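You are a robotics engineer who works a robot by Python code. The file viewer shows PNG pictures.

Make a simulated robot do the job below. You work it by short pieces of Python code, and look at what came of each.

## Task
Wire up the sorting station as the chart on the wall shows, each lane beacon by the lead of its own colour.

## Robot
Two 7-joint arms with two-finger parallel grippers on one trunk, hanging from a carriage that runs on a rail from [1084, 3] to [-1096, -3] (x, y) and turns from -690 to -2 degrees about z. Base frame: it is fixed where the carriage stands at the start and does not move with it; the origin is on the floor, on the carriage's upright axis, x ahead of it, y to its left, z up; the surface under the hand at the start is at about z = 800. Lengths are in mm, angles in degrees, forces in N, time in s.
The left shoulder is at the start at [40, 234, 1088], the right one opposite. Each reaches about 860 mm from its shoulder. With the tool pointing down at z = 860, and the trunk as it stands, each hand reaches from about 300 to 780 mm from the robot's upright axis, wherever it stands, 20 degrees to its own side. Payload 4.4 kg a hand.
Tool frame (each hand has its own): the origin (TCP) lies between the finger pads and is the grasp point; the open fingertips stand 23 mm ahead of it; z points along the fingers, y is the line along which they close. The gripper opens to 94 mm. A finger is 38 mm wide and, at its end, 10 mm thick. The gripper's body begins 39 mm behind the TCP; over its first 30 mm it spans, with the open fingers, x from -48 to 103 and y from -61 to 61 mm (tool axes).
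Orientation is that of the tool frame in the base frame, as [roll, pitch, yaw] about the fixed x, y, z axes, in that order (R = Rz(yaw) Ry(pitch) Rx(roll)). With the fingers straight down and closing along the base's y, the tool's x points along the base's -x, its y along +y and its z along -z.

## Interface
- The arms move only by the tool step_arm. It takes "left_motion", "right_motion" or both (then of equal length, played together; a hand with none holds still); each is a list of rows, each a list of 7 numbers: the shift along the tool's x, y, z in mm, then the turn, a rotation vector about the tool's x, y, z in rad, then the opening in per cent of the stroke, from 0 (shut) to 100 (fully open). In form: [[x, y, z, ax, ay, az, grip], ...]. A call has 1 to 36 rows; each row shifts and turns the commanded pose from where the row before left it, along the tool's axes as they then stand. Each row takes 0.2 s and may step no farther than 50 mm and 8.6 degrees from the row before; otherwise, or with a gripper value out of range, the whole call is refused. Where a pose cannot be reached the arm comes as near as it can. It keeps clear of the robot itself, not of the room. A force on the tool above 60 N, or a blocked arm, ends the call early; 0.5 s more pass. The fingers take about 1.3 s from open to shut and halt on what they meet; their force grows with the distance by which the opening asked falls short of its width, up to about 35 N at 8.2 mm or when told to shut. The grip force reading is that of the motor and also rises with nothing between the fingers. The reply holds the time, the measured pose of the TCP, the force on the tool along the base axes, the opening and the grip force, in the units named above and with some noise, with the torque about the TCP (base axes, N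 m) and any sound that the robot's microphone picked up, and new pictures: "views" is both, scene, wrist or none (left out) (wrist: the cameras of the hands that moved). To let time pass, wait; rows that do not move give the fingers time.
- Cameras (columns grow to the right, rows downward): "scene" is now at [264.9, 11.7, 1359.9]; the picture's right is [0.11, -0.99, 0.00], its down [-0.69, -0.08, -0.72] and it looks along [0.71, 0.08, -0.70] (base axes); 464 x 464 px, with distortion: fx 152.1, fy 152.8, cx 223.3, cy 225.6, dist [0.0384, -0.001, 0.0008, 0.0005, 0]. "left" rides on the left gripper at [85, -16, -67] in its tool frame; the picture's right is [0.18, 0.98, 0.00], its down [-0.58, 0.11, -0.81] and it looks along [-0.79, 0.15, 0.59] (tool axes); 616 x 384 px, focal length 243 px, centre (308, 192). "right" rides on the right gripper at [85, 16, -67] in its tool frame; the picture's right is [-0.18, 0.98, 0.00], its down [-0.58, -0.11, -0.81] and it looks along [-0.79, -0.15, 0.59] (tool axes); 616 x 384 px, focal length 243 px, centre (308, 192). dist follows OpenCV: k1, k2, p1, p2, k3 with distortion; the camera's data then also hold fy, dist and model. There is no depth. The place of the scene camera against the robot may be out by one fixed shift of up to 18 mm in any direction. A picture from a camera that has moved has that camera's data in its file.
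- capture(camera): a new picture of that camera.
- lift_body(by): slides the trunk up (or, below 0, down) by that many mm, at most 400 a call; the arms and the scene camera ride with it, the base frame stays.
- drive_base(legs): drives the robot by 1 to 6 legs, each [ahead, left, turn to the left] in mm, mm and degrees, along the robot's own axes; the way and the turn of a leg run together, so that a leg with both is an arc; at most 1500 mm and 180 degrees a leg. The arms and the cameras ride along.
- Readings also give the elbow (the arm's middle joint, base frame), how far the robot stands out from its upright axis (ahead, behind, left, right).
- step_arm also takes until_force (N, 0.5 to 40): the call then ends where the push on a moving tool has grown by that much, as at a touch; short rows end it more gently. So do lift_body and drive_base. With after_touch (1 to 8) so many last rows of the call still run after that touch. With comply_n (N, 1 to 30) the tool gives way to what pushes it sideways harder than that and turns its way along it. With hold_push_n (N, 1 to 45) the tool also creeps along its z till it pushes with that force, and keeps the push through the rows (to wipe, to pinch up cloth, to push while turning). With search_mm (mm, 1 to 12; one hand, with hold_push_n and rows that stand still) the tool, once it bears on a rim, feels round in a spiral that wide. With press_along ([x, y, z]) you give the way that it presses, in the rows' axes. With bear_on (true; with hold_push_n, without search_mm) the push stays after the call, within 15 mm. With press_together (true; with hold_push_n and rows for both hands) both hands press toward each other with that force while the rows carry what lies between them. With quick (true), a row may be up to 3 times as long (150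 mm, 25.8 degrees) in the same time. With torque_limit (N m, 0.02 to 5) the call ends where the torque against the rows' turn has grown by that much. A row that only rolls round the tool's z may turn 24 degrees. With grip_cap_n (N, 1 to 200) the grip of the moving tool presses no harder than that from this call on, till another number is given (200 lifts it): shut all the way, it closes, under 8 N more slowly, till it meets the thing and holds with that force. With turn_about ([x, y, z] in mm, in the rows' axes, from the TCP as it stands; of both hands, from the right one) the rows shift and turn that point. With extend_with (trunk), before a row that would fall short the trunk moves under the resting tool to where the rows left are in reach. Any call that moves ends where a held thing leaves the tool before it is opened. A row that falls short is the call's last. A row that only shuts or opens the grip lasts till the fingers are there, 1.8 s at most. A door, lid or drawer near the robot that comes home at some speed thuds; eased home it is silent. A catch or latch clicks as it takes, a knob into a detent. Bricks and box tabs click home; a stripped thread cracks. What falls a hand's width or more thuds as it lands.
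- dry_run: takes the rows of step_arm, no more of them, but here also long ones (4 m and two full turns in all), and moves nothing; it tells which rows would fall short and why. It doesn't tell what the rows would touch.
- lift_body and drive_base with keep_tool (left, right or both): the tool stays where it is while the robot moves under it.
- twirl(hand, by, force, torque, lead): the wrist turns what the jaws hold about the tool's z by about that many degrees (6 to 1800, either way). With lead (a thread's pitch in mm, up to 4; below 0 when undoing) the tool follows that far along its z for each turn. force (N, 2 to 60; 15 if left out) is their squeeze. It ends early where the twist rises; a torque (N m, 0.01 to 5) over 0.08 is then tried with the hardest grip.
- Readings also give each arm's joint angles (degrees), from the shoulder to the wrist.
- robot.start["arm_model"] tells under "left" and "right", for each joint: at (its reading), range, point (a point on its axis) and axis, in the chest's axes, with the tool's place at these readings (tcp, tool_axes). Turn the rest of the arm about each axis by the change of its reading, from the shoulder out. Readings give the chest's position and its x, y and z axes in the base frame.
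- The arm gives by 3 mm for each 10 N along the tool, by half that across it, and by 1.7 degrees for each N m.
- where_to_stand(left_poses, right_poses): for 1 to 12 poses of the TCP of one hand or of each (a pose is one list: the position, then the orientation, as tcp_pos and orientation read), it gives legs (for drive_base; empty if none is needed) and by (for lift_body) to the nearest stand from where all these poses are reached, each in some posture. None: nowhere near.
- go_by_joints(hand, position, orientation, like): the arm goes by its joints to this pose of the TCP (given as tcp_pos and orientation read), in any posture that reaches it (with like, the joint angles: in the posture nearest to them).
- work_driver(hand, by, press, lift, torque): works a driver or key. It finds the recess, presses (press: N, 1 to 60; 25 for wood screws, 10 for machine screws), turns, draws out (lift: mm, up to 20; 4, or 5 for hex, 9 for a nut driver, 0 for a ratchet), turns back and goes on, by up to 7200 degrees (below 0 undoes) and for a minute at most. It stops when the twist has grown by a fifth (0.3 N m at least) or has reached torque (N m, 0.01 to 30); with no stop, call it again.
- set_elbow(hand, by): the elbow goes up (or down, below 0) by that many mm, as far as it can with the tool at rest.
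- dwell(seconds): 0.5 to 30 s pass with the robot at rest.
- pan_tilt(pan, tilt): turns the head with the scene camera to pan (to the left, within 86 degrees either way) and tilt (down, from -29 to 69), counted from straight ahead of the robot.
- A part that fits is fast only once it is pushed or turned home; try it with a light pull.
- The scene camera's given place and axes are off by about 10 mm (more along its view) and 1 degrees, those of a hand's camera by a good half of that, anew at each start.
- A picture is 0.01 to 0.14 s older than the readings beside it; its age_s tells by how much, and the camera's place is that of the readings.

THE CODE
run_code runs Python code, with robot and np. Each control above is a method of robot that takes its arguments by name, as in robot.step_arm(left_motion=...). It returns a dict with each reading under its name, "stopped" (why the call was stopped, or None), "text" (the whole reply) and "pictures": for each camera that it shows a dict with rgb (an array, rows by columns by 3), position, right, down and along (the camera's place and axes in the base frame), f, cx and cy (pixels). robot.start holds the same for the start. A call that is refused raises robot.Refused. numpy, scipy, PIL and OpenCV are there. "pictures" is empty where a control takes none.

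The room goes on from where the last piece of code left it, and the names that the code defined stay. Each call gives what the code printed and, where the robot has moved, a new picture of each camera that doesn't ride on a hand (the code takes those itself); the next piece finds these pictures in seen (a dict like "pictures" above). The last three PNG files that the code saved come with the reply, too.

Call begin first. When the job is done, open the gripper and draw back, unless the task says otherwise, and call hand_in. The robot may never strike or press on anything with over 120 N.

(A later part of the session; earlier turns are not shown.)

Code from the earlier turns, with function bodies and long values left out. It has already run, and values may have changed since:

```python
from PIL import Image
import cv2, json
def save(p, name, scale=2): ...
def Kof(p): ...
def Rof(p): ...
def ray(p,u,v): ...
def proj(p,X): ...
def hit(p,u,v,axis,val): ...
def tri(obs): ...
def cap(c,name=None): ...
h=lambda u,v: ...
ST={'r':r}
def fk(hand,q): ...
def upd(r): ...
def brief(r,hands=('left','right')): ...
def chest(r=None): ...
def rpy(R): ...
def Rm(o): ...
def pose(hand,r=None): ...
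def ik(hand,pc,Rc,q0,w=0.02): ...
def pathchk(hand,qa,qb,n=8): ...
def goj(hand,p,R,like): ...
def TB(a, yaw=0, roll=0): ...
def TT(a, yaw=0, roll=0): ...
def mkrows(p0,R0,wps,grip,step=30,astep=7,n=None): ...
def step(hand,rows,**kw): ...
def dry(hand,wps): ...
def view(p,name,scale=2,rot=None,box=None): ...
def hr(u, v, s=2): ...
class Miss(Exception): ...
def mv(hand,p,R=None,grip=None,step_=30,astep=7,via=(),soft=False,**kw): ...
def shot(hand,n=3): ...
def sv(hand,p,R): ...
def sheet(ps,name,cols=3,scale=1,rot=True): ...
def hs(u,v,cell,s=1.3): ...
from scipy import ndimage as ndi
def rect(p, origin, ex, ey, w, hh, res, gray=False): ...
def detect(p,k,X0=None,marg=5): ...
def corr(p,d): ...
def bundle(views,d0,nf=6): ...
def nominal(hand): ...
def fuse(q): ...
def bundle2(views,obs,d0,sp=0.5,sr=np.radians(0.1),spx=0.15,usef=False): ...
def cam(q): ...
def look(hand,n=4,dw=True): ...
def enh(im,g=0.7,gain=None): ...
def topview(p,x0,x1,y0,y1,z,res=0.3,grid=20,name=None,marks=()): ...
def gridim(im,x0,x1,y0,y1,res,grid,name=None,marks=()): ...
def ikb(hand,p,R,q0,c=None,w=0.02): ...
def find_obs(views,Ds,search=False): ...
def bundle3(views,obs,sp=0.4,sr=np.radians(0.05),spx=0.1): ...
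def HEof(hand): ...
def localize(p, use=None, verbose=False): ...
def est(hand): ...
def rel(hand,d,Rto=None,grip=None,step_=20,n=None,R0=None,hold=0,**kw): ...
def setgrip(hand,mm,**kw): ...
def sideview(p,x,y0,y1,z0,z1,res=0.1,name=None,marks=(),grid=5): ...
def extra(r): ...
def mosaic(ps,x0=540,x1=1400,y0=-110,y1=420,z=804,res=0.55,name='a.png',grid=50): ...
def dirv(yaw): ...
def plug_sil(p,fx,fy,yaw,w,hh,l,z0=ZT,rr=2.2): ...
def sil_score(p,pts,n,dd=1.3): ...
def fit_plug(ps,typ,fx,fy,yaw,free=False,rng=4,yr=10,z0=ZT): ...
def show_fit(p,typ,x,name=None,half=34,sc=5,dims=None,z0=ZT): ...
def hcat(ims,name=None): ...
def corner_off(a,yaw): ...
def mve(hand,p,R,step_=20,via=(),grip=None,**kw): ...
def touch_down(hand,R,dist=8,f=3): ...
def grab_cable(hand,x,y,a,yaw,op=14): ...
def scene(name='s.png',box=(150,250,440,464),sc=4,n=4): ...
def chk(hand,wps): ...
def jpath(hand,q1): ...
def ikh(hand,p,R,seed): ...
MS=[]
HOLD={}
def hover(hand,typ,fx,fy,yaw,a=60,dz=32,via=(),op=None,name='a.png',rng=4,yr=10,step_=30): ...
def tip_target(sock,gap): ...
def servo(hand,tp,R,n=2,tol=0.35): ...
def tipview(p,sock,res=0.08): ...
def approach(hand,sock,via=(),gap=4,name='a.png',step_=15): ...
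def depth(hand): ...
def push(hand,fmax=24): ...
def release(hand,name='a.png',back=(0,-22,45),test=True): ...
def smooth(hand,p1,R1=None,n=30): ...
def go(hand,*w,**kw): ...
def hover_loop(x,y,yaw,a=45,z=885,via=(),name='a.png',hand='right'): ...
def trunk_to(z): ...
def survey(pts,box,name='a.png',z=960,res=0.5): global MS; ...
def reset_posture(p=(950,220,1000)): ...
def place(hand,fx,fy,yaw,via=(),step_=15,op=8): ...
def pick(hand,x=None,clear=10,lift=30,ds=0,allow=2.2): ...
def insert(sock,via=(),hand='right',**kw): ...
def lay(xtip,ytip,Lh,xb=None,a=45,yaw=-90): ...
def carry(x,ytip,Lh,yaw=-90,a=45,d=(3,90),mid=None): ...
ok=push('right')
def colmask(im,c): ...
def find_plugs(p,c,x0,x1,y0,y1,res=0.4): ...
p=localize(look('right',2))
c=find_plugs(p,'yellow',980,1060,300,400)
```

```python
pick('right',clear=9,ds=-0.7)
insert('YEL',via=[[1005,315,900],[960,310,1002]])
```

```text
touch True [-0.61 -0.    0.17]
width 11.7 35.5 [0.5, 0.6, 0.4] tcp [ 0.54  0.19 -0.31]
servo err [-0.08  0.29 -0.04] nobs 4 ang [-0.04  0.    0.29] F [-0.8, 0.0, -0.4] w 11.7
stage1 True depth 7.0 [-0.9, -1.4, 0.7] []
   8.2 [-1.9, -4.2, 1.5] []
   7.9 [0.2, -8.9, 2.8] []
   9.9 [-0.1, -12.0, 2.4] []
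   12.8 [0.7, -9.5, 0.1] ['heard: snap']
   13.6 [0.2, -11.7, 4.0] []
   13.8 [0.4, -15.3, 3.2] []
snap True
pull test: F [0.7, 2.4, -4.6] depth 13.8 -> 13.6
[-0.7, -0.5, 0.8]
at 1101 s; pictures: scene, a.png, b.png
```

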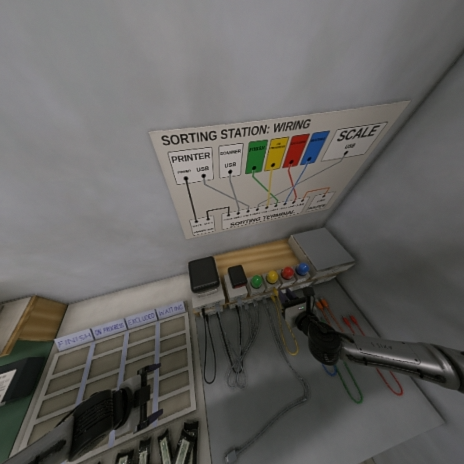

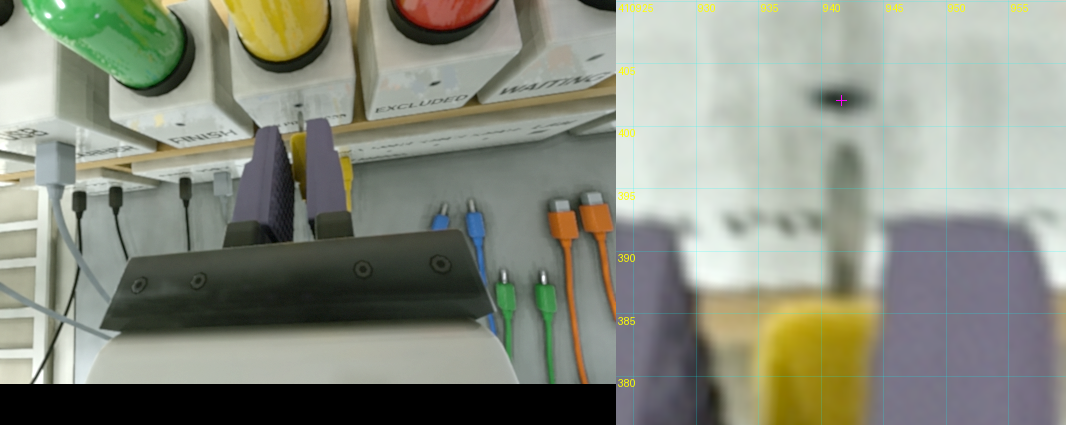

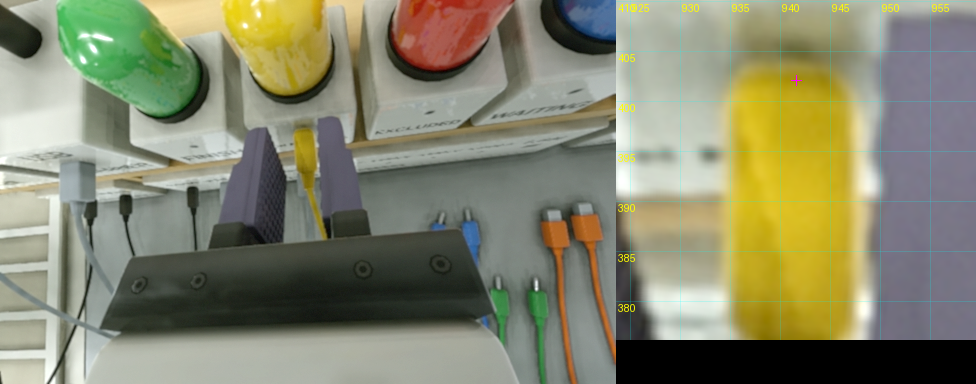

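```python
go('right',([1000,290,1050],TT(55)))
survey([(1020,230),(1020,110),(1150,50)],(860,1380,-50,410),z=1020,res=0.55)
a1=look('left',3); view(a1,'b.png',3,180,box=(190,100,430,290))
```

```text
[-36.8, 92.1, -75.0, 117.9, -81.1, -73.9, -27.1]
at 1108 s; pictures: scene, a.png, b.png
```

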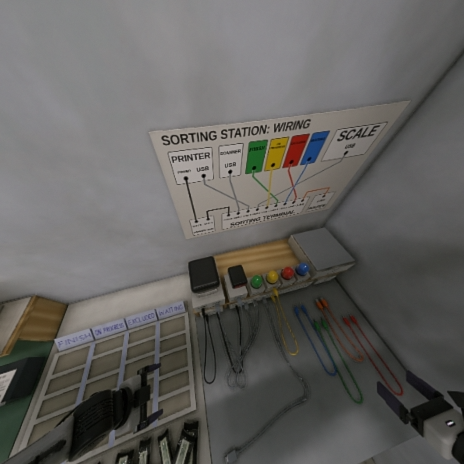

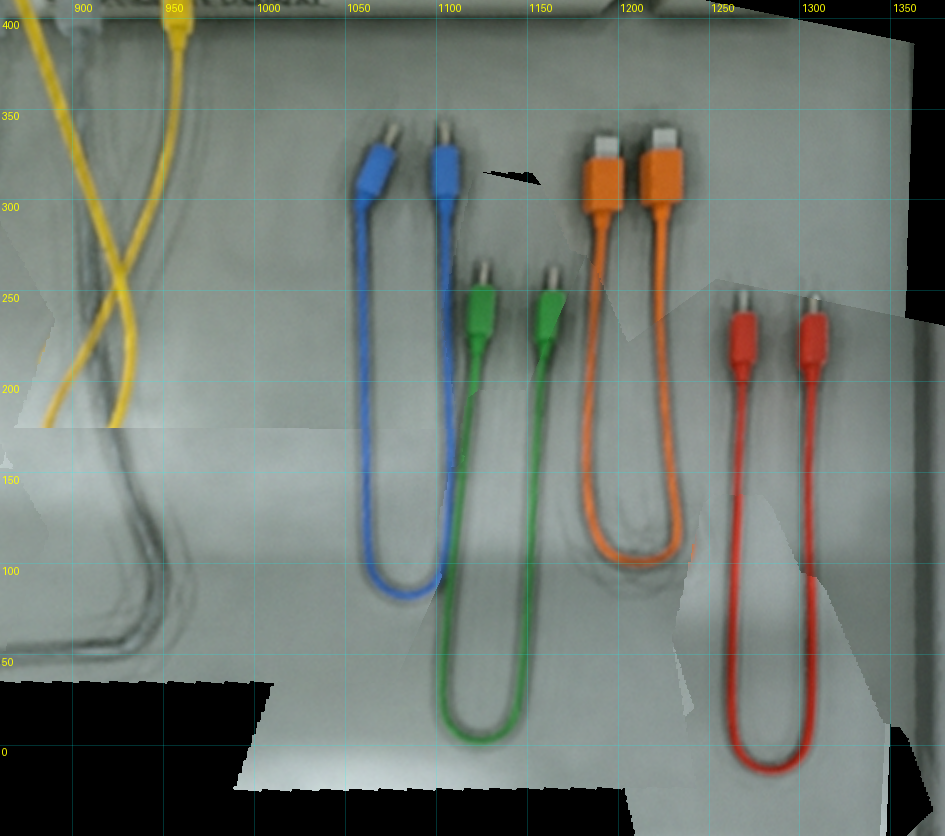

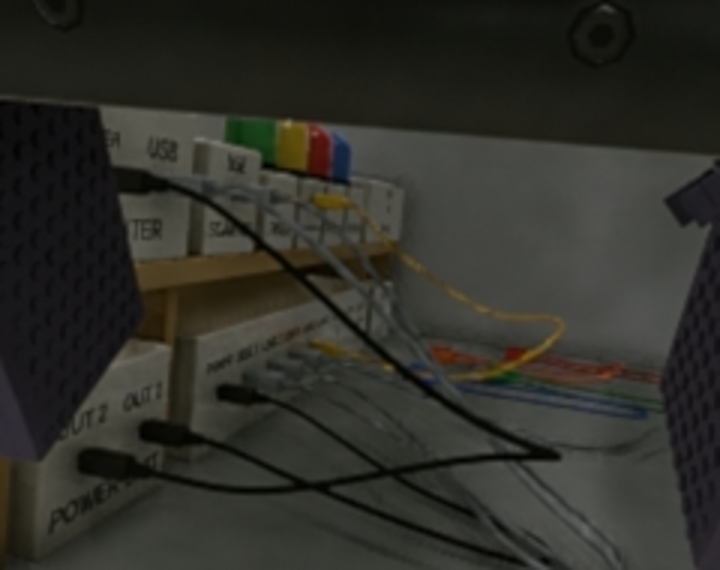

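```python
go('right',([1120,100,900],TT(45))); trunk_to(1602); brief(ST['r'],['right'])
for a_,yw in ((45,75),(45,60),(30,-90),(20,-90)):
    via=([1125,30,960],TT(40,40 if yw>0 else -40))
    print(a_,yw,dry('right',[via,([1125,2,885],TT(a_,yw)),([1125,2,830],TT(a_,yw)),([1130,170,1125],TT(a_,yw)),([1018,338,1125],TT(a_,yw)),([1018,85,833],TT(a_,yw))]))
```

```text
t 1112.1 stopped None base [650.8, 4.3, 90.3] chest [654.7, 3.0, 1600.1] out [287.0, 94.0, 637.0, 663.0]
  right [1119.9, 100.5, 1076.0] [-179.8, -45.2, 89.5] F [0.2, 0.5, 0.4] w 94.0 gf 0.1 q [-26.3, 76.5, -68.9, 105.9, -71.9, -54.5, -35.5] elb [1246.5, 6.5, 1491.9]
45 75 right hand would fall short: row 7, 8, 13, 14, 15, 16 (row 7: the arm is stretched; short by 49.0 mm and 0.0 degrees; another posture of the arm reaches the last pose; with extend_with the robot looks for a place from which the rows are in reach)
45 60 right hand would fall short: row 6, 7 (row 6: the arm is stretched; short by 47.0 mm and 0.0 degrees; another posture of the arm reaches the last pose; with extend_with the robot looks for a place from which the rows are in reach)
30 -90 every row is in reach
20 -90 every row is in reach
at 1112 s; pictures: scene
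```

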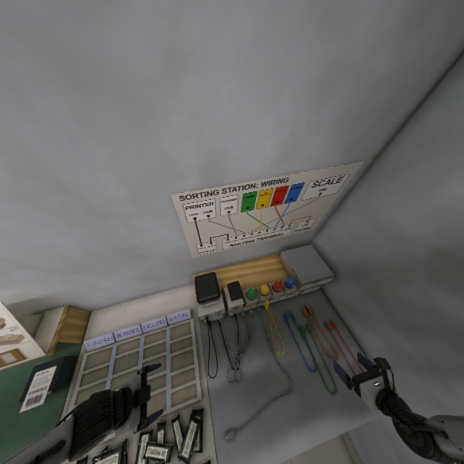

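```python
hover_loop(1135,2,-92,a=25,via=[([1125,30,960],TT(40,-40))])
```

```text
t 1115.8 stopped None base [650.8, 4.3, 90.3] chest [654.7, 3.0, 1600.2] out [287.0, 130.0, 637.0, 570.0]
  right [1129.3, 3.2, 885.4] [-179.7, -25.2, -1.9] F [-0.2, 0.0, -0.4] w 94.0 gf 0.0 q [-25.0, 46.8, -53.2, 74.9, -8.7, -47.0, -15.4] elb [1142.4, -51.5, 1341.4]
at 1116 s; pictures: scene, a.png
```

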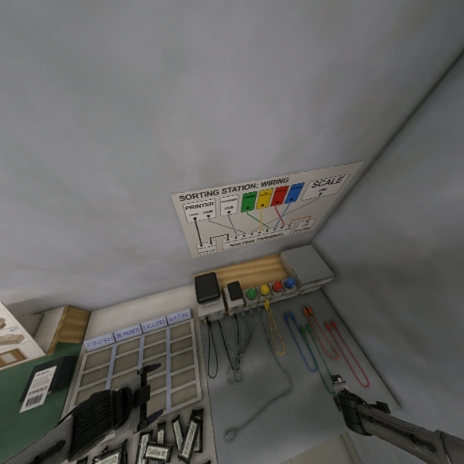

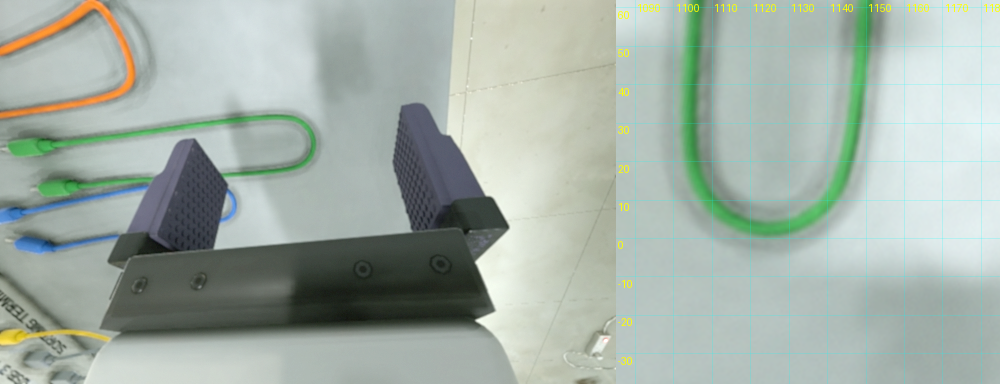

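```python
grab_cable('right',1122.5,2,25,-92)
carry(1027,345,263,yaw=-90,a=25,d=(17,190))
if ST['r']['right_width']>0.4:
    lay(1017,345,263,xb=1019,a=25,yaw=-90)
    go('right',([1060,120,1000],TT(45,-40)))
    survey([(1040,110),(1040,240)],(860,1250,40,410),z=1010,res=0.55)
```

```text
touch True [ 1.35 -2.19  0.2 ]
width 2.1 35.3 [0.4, 0.5, -0.3]
w 2.0
[8.1, 52.7, -45.8, 113.0, 24.6, -97.0, -42.5] 2.0
[-17.4, 42.9, -56.8, 86.6, -4.3, -64.1, -22.1]
[-2.8, 60.6, -74.7, 96.3, -59.1, -47.4, -50.5]
at 1164 s; pictures: scene, a.png
```

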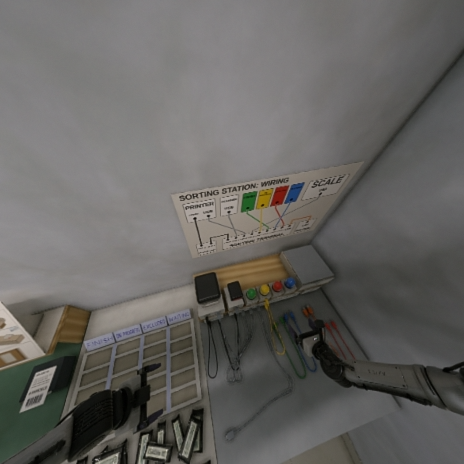

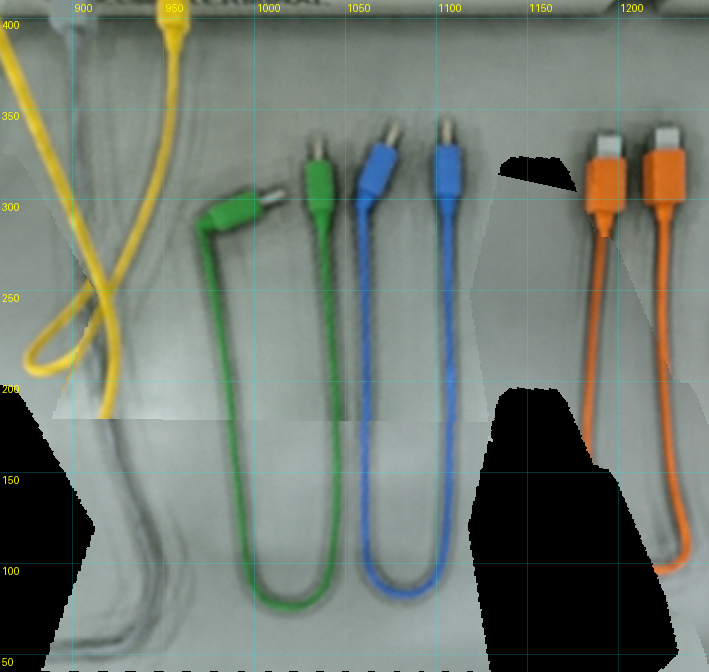

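```python
go('right',([1030,76,960],TT(40,-40)),([1027,76,885],TT(25,-90)),grip=20)
p=look('right',2); topview(p,980,1060,45,110,802,0.25,10,'b.png')
grab_cable('right',1019,76,25,-90,op=18)
rel('right',[0,-3,3]); rel('right',[10,-65,0],step_=6); rel('right',[0,0,-2]); setgrip('right',14); rel('right',[0,0,70])
go('right',([1050,100,1000],TT(45,-40)))
survey([(1030,200)],(900,1150,150,380),z=990,res=0.4)
```

```text
touch True [-0.2   0.9   0.59]
width 2.2 35.2 [0.9, -0.3, 0.8]
[-7.2, 57.6, -74.9, 93.4, -64.2, -50.5, -47.6]
at 1185 s; pictures: scene, b.png, a.png
```

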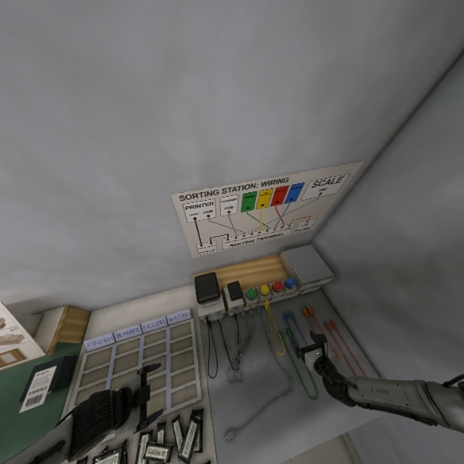

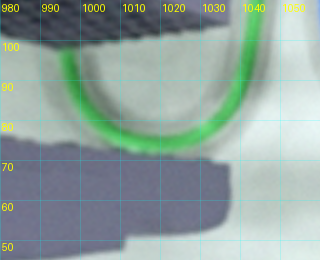

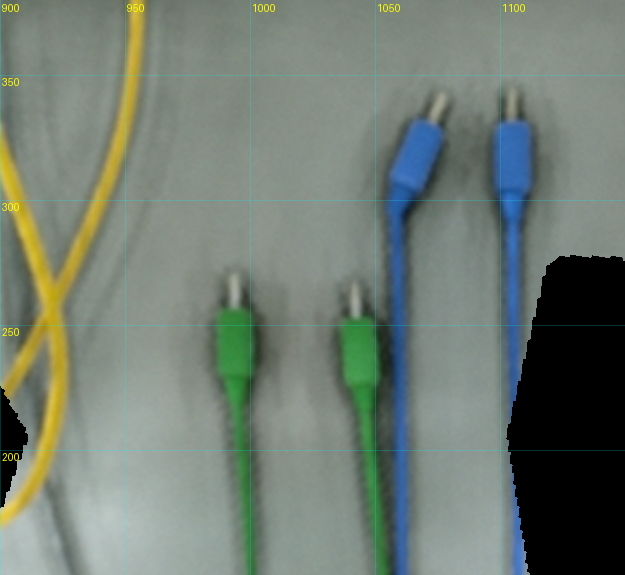

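```python
go('right',([1080,220,1165],TT(55))); trunk_to(1427); brief(ST['r'],['right'])
x=hover('right','jack',994,256,1,via=[(np.array([1050,225,875.]),TT(60))],step_=15)
```

```text
t 1189.8 stopped None base [650.8, 4.3, 90.3] chest [654.8, 1.3, 1429.9] out [287.0, 94.0, 637.0, 675.0]
  right [1079.1, 220.6, 993.4] [179.7, -55.2, 89.9] F [0.3, -0.4, 0.2] w 93.6 gf 0.0 q [-8.9, 83.7, -73.1, 122.5, -60.6, -57.5, -48.0] elb [1257.1, 43.2, 1357.9]
fit [995.72 254.72   1.19] 0.76 nobs 0
at 1193 s; pictures: scene, a.png
```

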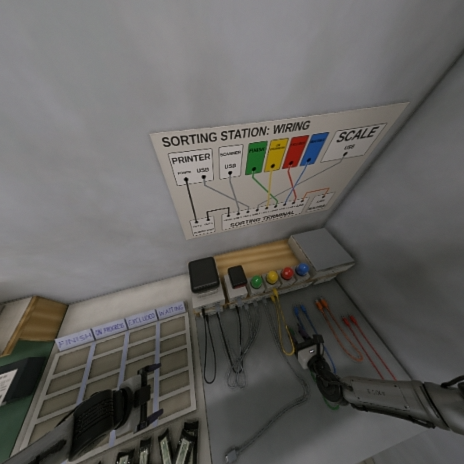

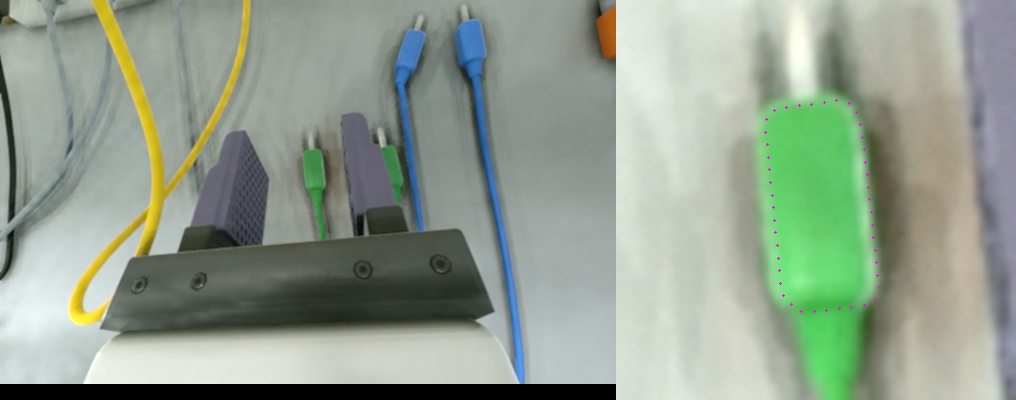

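```python
pick('right',clear=10,ds=-0.7)
insert('L2',via=[[1018,260,875]])
```

```text
touch True [ 0.29 -0.81  0.63]
width 11.8 35.0 [0.5, -0.1, -0.2] tcp [ 0.43 -0.82  0.62]
servo err [-0.46 -0.02 -0.18] nobs 2 ang [ 0.14 -0.17 -0.26] F [-0.4, 0.4, 0.0] w 11.8
stage1 True depth 6.5 [-1.9, -1.4, -2.8] []
   6.9 [-2.1, -6.6, -0.7] []
   7.4 [-1.8, -8.4, 0.2] []
   7.9 [-0.2, -11.1, 3.3] []
   11.5 [-1.0, -9.5, 1.2] ['heard: snap']
   12.8 [-1.2, -12.6, 2.5] []
   12.8 [0.7, -15.9, 3.0] []
snap True
pull test: F [1.2, 2.1, -5.5] depth 12.8 -> 12.0
[0.7, 1.4, -2.3]
at 1229 s; pictures: scene, a.png, b.png
```

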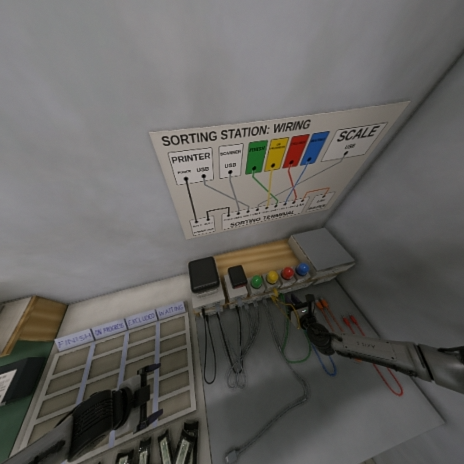

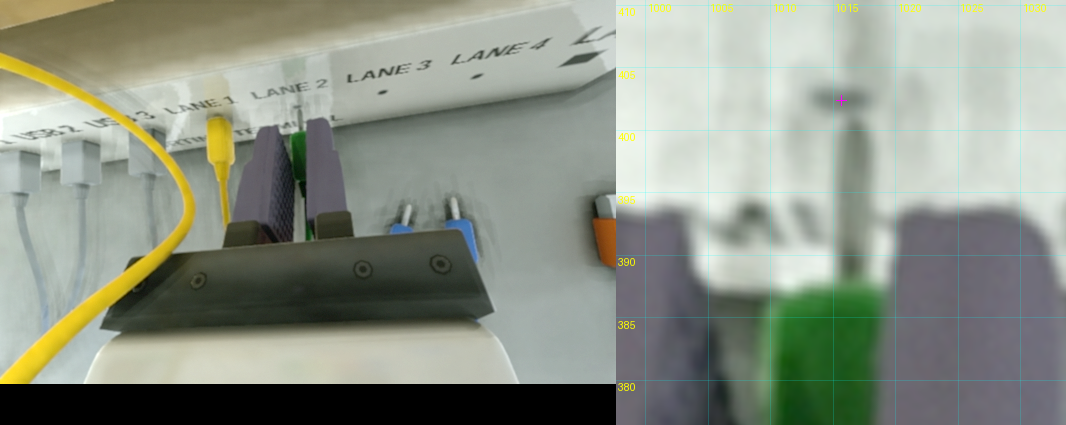

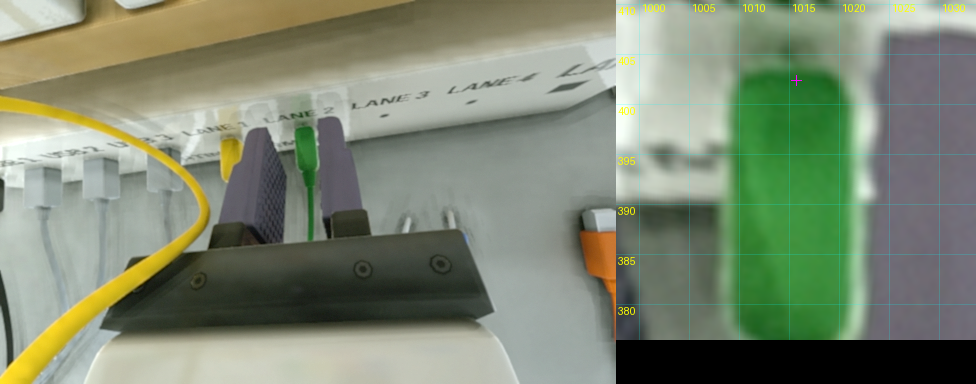

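```python
p=look('right',2); print(ST['r']['right_force'],ST['r']['right_tcp_pos']); a1=look('left',3)
hcat([Image.fromarray(enh(p['rgb'])),Image.fromarray(enh(a1['rgb'][::-1,::-1][110:260,220:400])).resize((600,500),Image.BICUBIC)],'a.png')
```

```text
[0.3, 2.2, -2.6] [1014.6, 341.0, 921.0]
at 1230 s; pictures: scene, a.png
```

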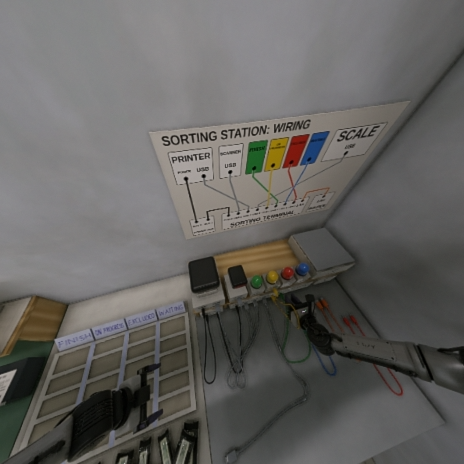

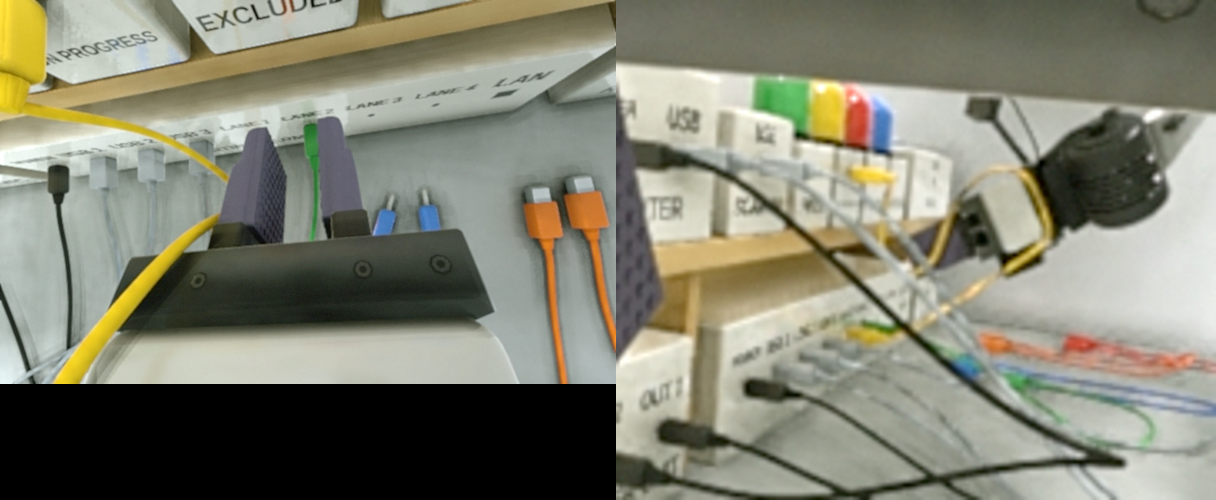

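```python
R_=TT(60)
r=rel('right',[0,16,-33],R0=R_,step_=6); print(r['right_force'],r['right_tcp_pos'])
def two(name):
    p=look('right',1); a1=look('left',3); print(ST['r']['right_force'],ST['r']['right_tcp_pos'])
    return hcat([Image.fromarray(enh(p['rgb'])),Image.fromarray(enh(a1['rgb'][::-1,::-1][110:260,220:400])).resize((460,384),Image.BICUBIC)],name)
two('a.png')
r=rel('right',[45,0,0],R0=R_,n=15,until_force=2.5); print(r['stopped']); two('b.png')
```

```text
[0.9, 0.3, 0.4] [1015.7, 355.5, 888.8]
[-0.1, -0.4, -0.6] [1015.4, 355.7, 889.2]
None
[0.8, 0.0, -0.7] [1059.9, 356.7, 889.4]
at 1238 s; pictures: scene, a.png, b.png
```

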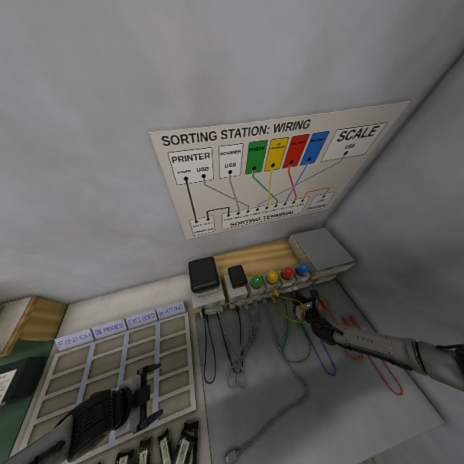

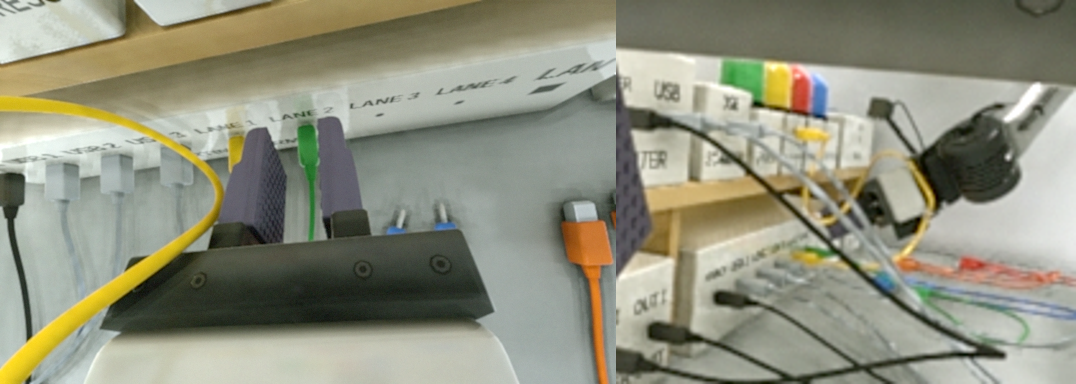

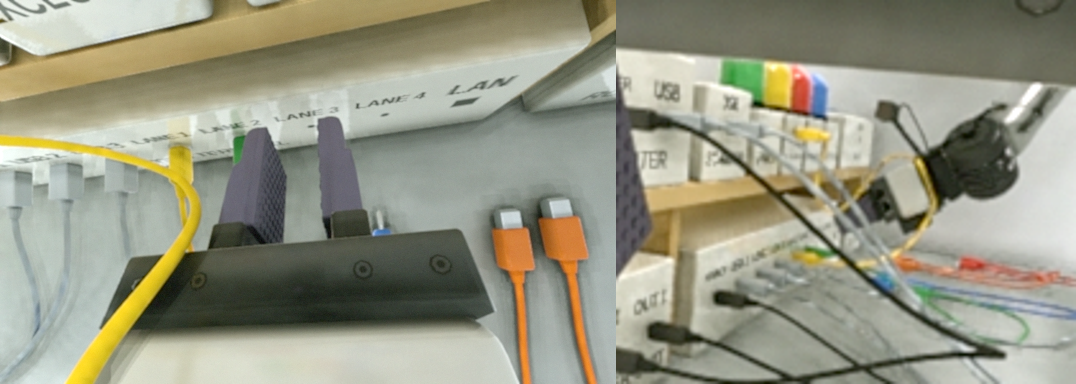

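```python
r=rel('right',[50,-2,0],Rto=TT(60,-15),R0=TT(60),n=25,until_force=2.0); print(r['stopped']); two('a.png')
```

```text
None
[-0.7, -0.5, -0.3] [1110.6, 355.5, 887.8]
at 1244 s; pictures: scene, a.png
```

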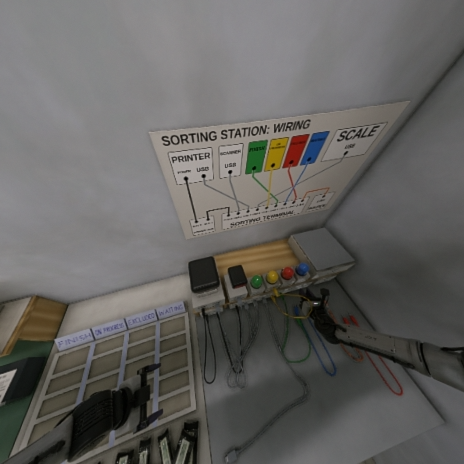

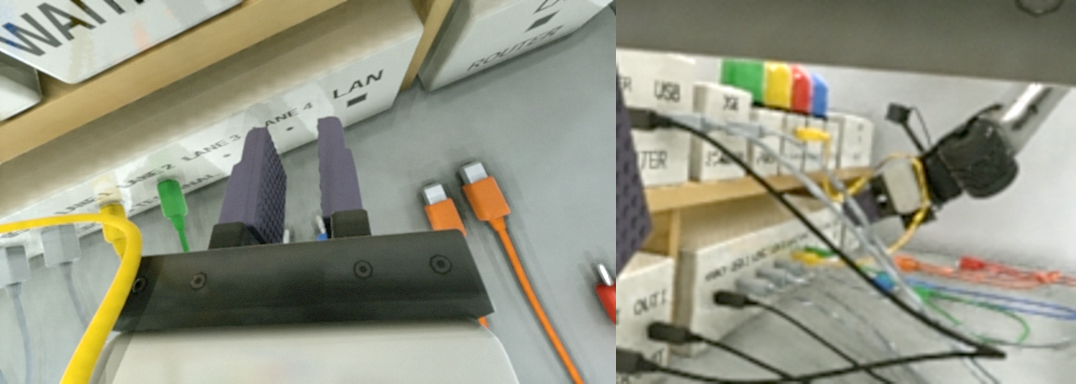

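```python
r=rel('right',[60,0,0],R0=TT(60,-15),n=30,until_force=2.0); print(r['stopped']); two('a.png')
```

```text
None
[0.1, -0.7, -0.2] [1170.0, 352.5, 891.2]
at 1252 s; pictures: scene, a.png
```

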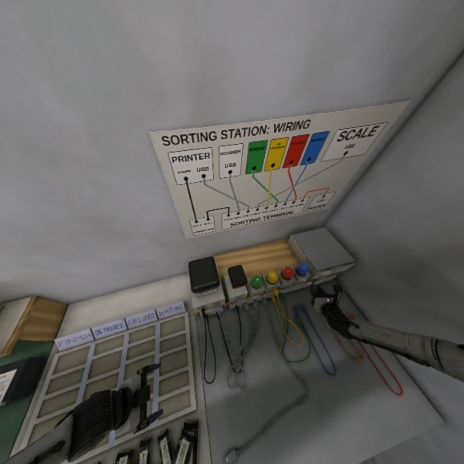

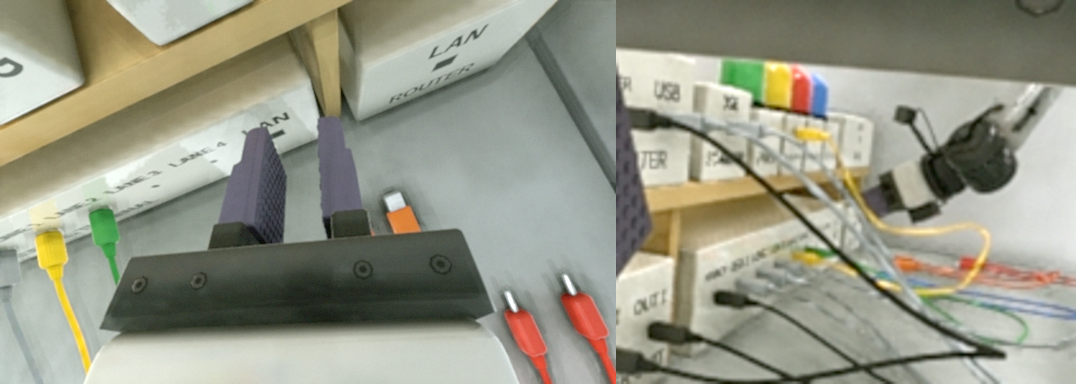

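```python
go('right',([1170,300,960],TT(55)))
survey([(1100,250),(1050,130),(990,280)],(860,1250,30,410),z=1030,res=0.5)
hcat([Image.fromarray(enh(MS[0]['rgb'])),Image.fromarray(enh(MS[2]['rgb']))],'b.png')
```

```text
[-1.9, 76.8, -65.0, 135.1, -32.6, -58.8, -77.4]
at 1259 s; pictures: scene, a.png, b.png
```

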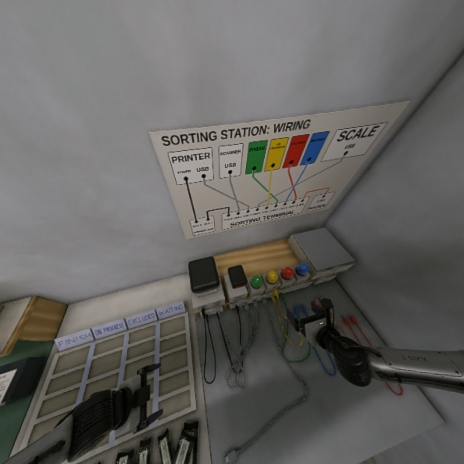

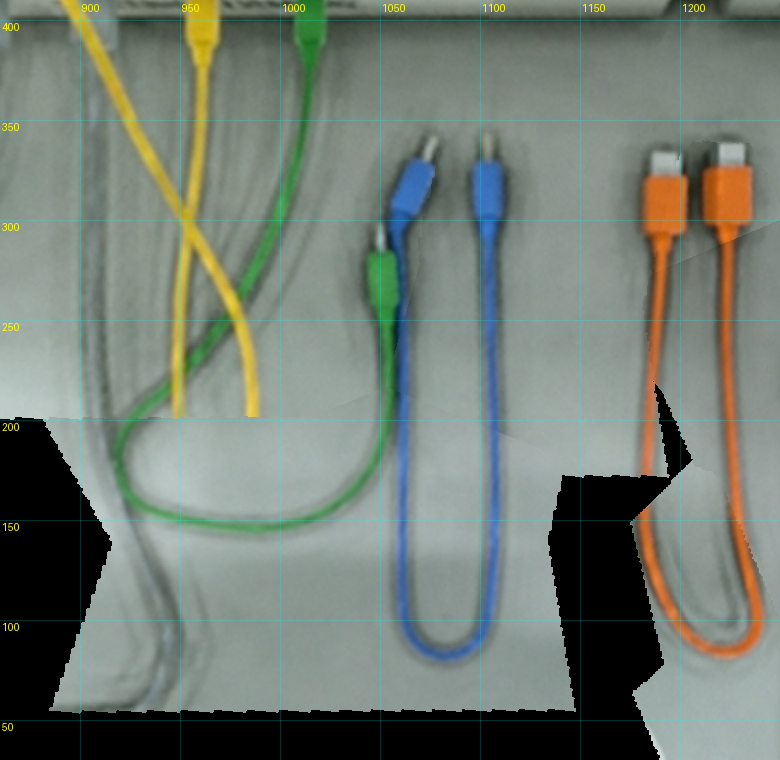

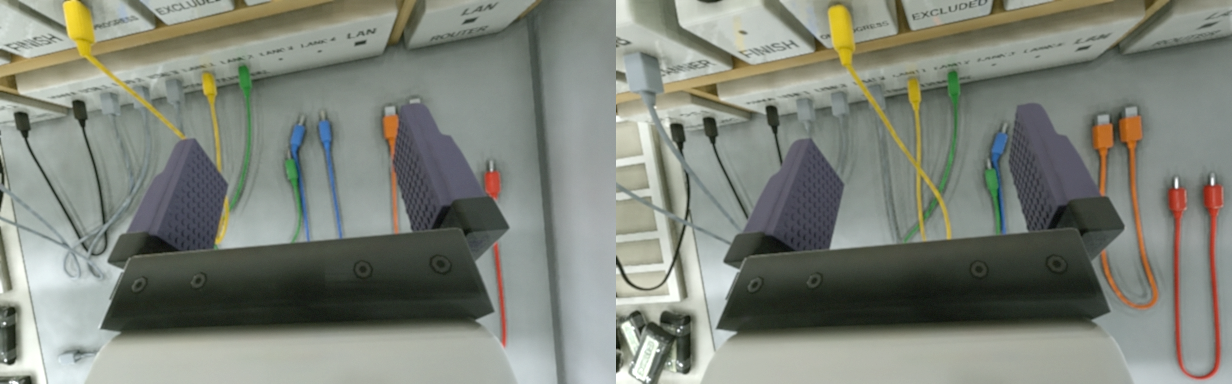

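```python
go('right',([1100,120,1000],TT(45,-30)),([1090,82,950],TT(25,-90)))
hover_loop(1092,82,-90,a=25)
```

```text
t 1264.2 stopped None base [650.8, 4.3, 90.3] chest [654.6, 3.3, 1427.2] out [287.0, 94.0, 637.0, 653.0]
  right [1088.5, 81.6, 884.5] [180.0, -25.1, 0.0] F [0.0, 0.9, 0.0] w 93.9 gf 0.0 q [-14.2, 69.8, -66.5, 117.3, 4.3, -71.9, -11.5] elb [1231.2, 19.9, 1274.2]
at 1264 s; pictures: scene, a.png
```

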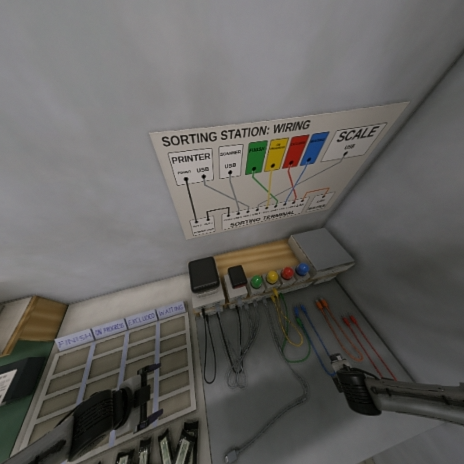

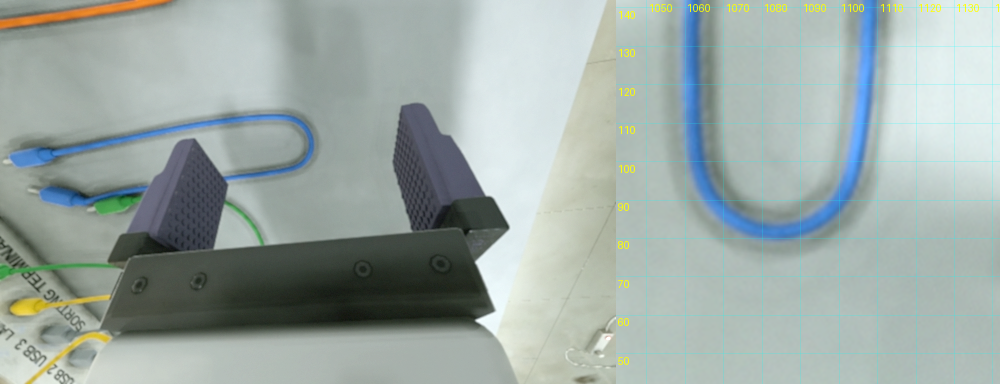

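```python
grab_cable('right',1082,82,25,-90)
rel('right',[0,-2,3]); rel('right',[50,-10,0],Rto=TT(25,-80),R0=TT(25,-90),step_=6); rel('right',[0,-105,0],Rto=TT(25,-85),R0=TT(25,-80),step_=6)
rel('right',[0,0,-2]); setgrip('right',14); rel('right',[0,0,70])
go('right',([1120,80,1000],TT(45,-40)))
survey([(1090,170)],(900,1250,110,410),z=1000,res=0.45)
```

```text
touch True [-0.61  1.76  0.45]
width 2.3 34.6 [0.3, 0.0, 0.2]
[-21.1, 87.8, -68.3, 125.1, -62.7, -58.6, -45.2]
at 1285 s; pictures: scene, a.png
```

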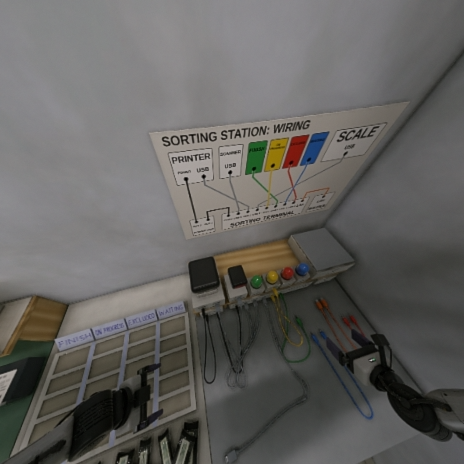

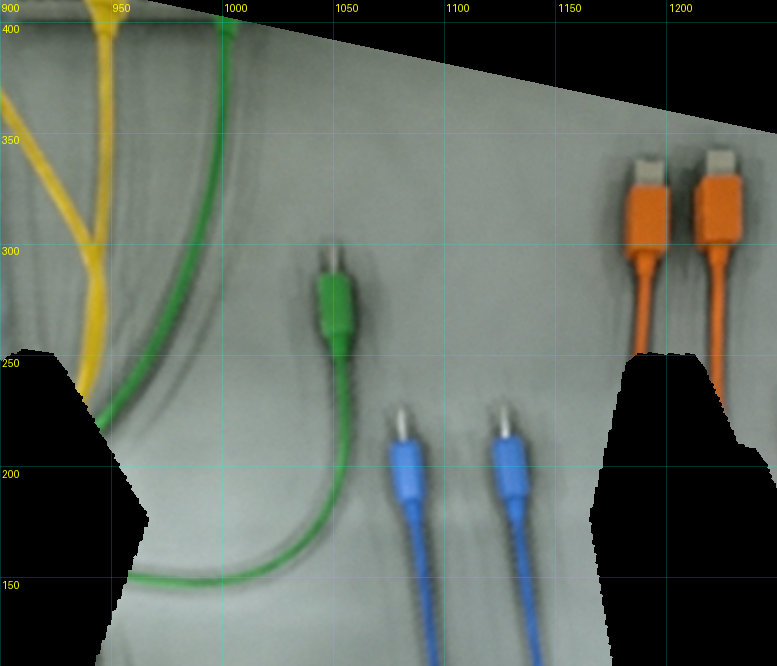

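```python
x=hover('right','jack',1051,285,3,via=[(np.array([1070,255,930.]),TT(60))],step_=15)
```

```text
fit [1051.62  282.42    4.63] 0.75 nobs 0
at 1289 s; pictures: scene, a.png
```

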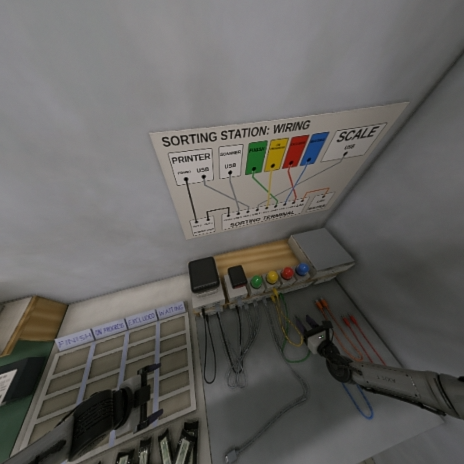

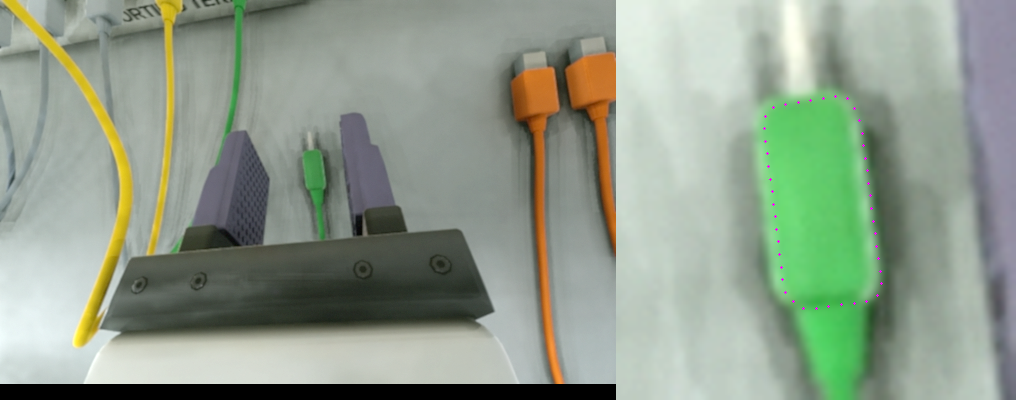

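```python
xx=HOLD['hover'][2].copy(); xx[1]+=0.6
pick('right',x=xx,clear=10,ds=-0.7,allow=3)
def guarded(*w,f=3.0,hand='right'):
    for p_,R_ in w:
        chk(hand,[(np.array(p_,float),R_)]); r=mv(hand,p_,R_,step_=5,until_force=f,soft=True)
        if r['stopped']: print('snag?',r[hand+'_force'],r[hand+'_tcp_pos']); raise Miss('force')
guarded(([1060,150,930],TT(60)),([1000,110,1000],TT(60)),([890,150,1020],TT(60)))
two('a.png')
guarded(([868,300,1015],TT(60))); two('b.png')
```

```text
touch True [-0.5   1.1   0.16]
width 11.6 35.4 [-0.2, -0.2, 0.0] tcp [-0.46  1.2   0.18]
[-0.6, 0.4, -0.8] [891.9, 148.9, 1020.0]
[0.8, -0.5, -0.5] [866.4, 301.0, 1015.3]
at 1321 s; pictures: scene, a.png, b.png
```

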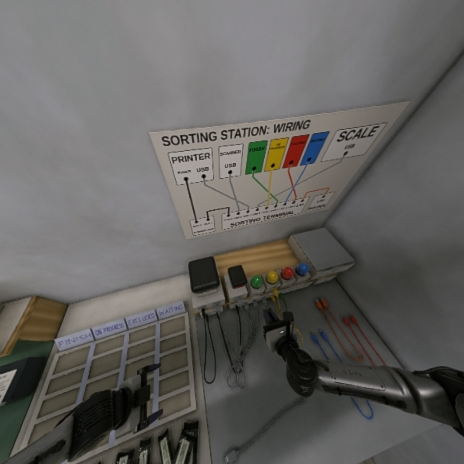

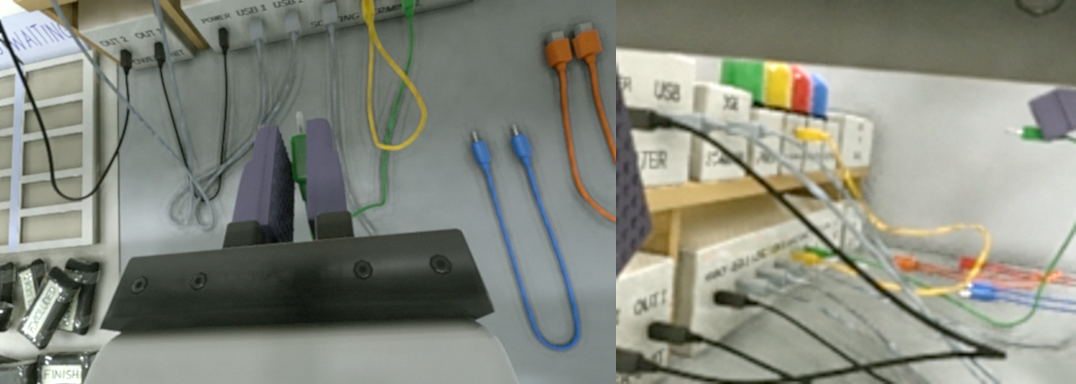

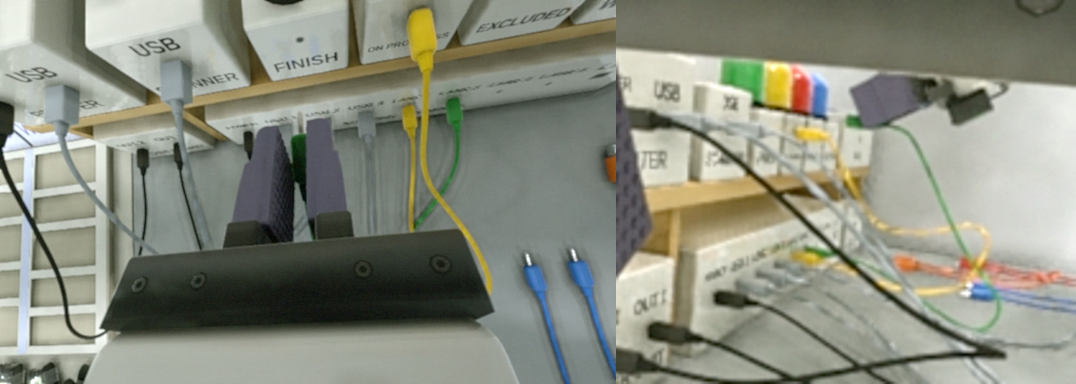

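```python
insert('GRN')
```

```text
servo err [ 0.7  -0.29  1.67] nobs 1 ang [-0.05  0.2  -0.14] F [-0.2, 1.7, 0.0] w 11.6
stage1 True depth 7.9 [-0.7, -2.5, -0.1] []
   8.0 [0.7, -6.6, 3.2] []
   8.5 [-1.1, -8.5, 2.1] []
   11.8 [0.1, -9.6, 2.3] []
   12.3 [-0.2, -9.1, 0.5] ['heard: snap']
   14.2 [2.0, -13.8, 3.8] []
snap True
pull test: F [0.4, 1.7, -1.1] depth 14.2 -> 14.5
[-0.6, 0.5, 0.2]
at 1346 s; pictures: scene, a.png, b.png
```

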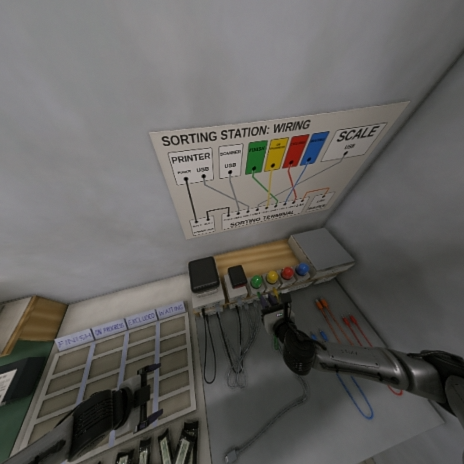

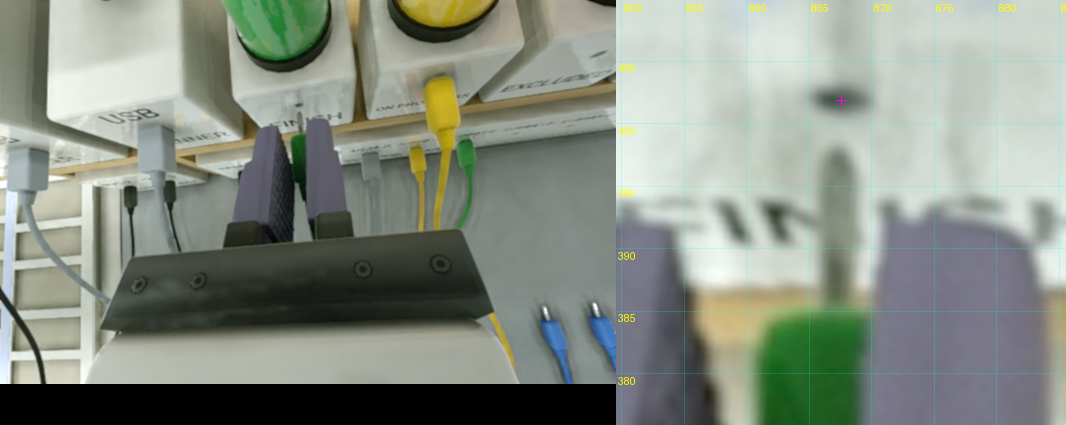

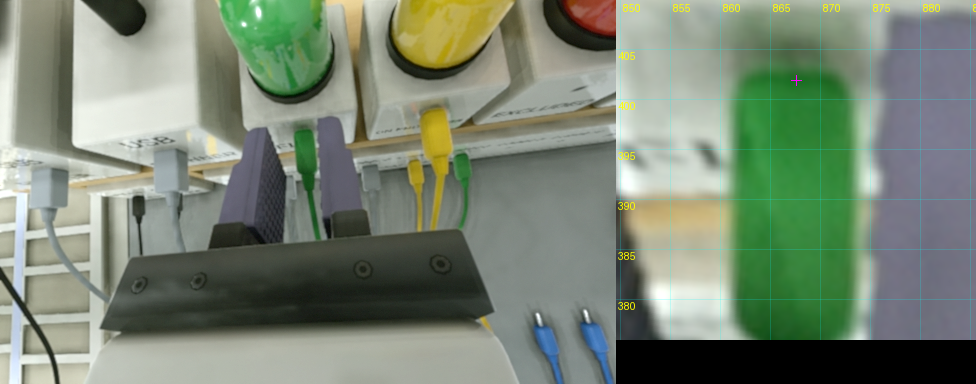

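```python
go('right',([1000,250,1060],TT(60)),([1100,200,980],TT(60)))
x=hover('right','jack',1082,210,8,step_=15)
```

```text
fit [1082.62  209.49    4.72] 0.68 nobs 0
at 1352 s; pictures: scene, a.png
```

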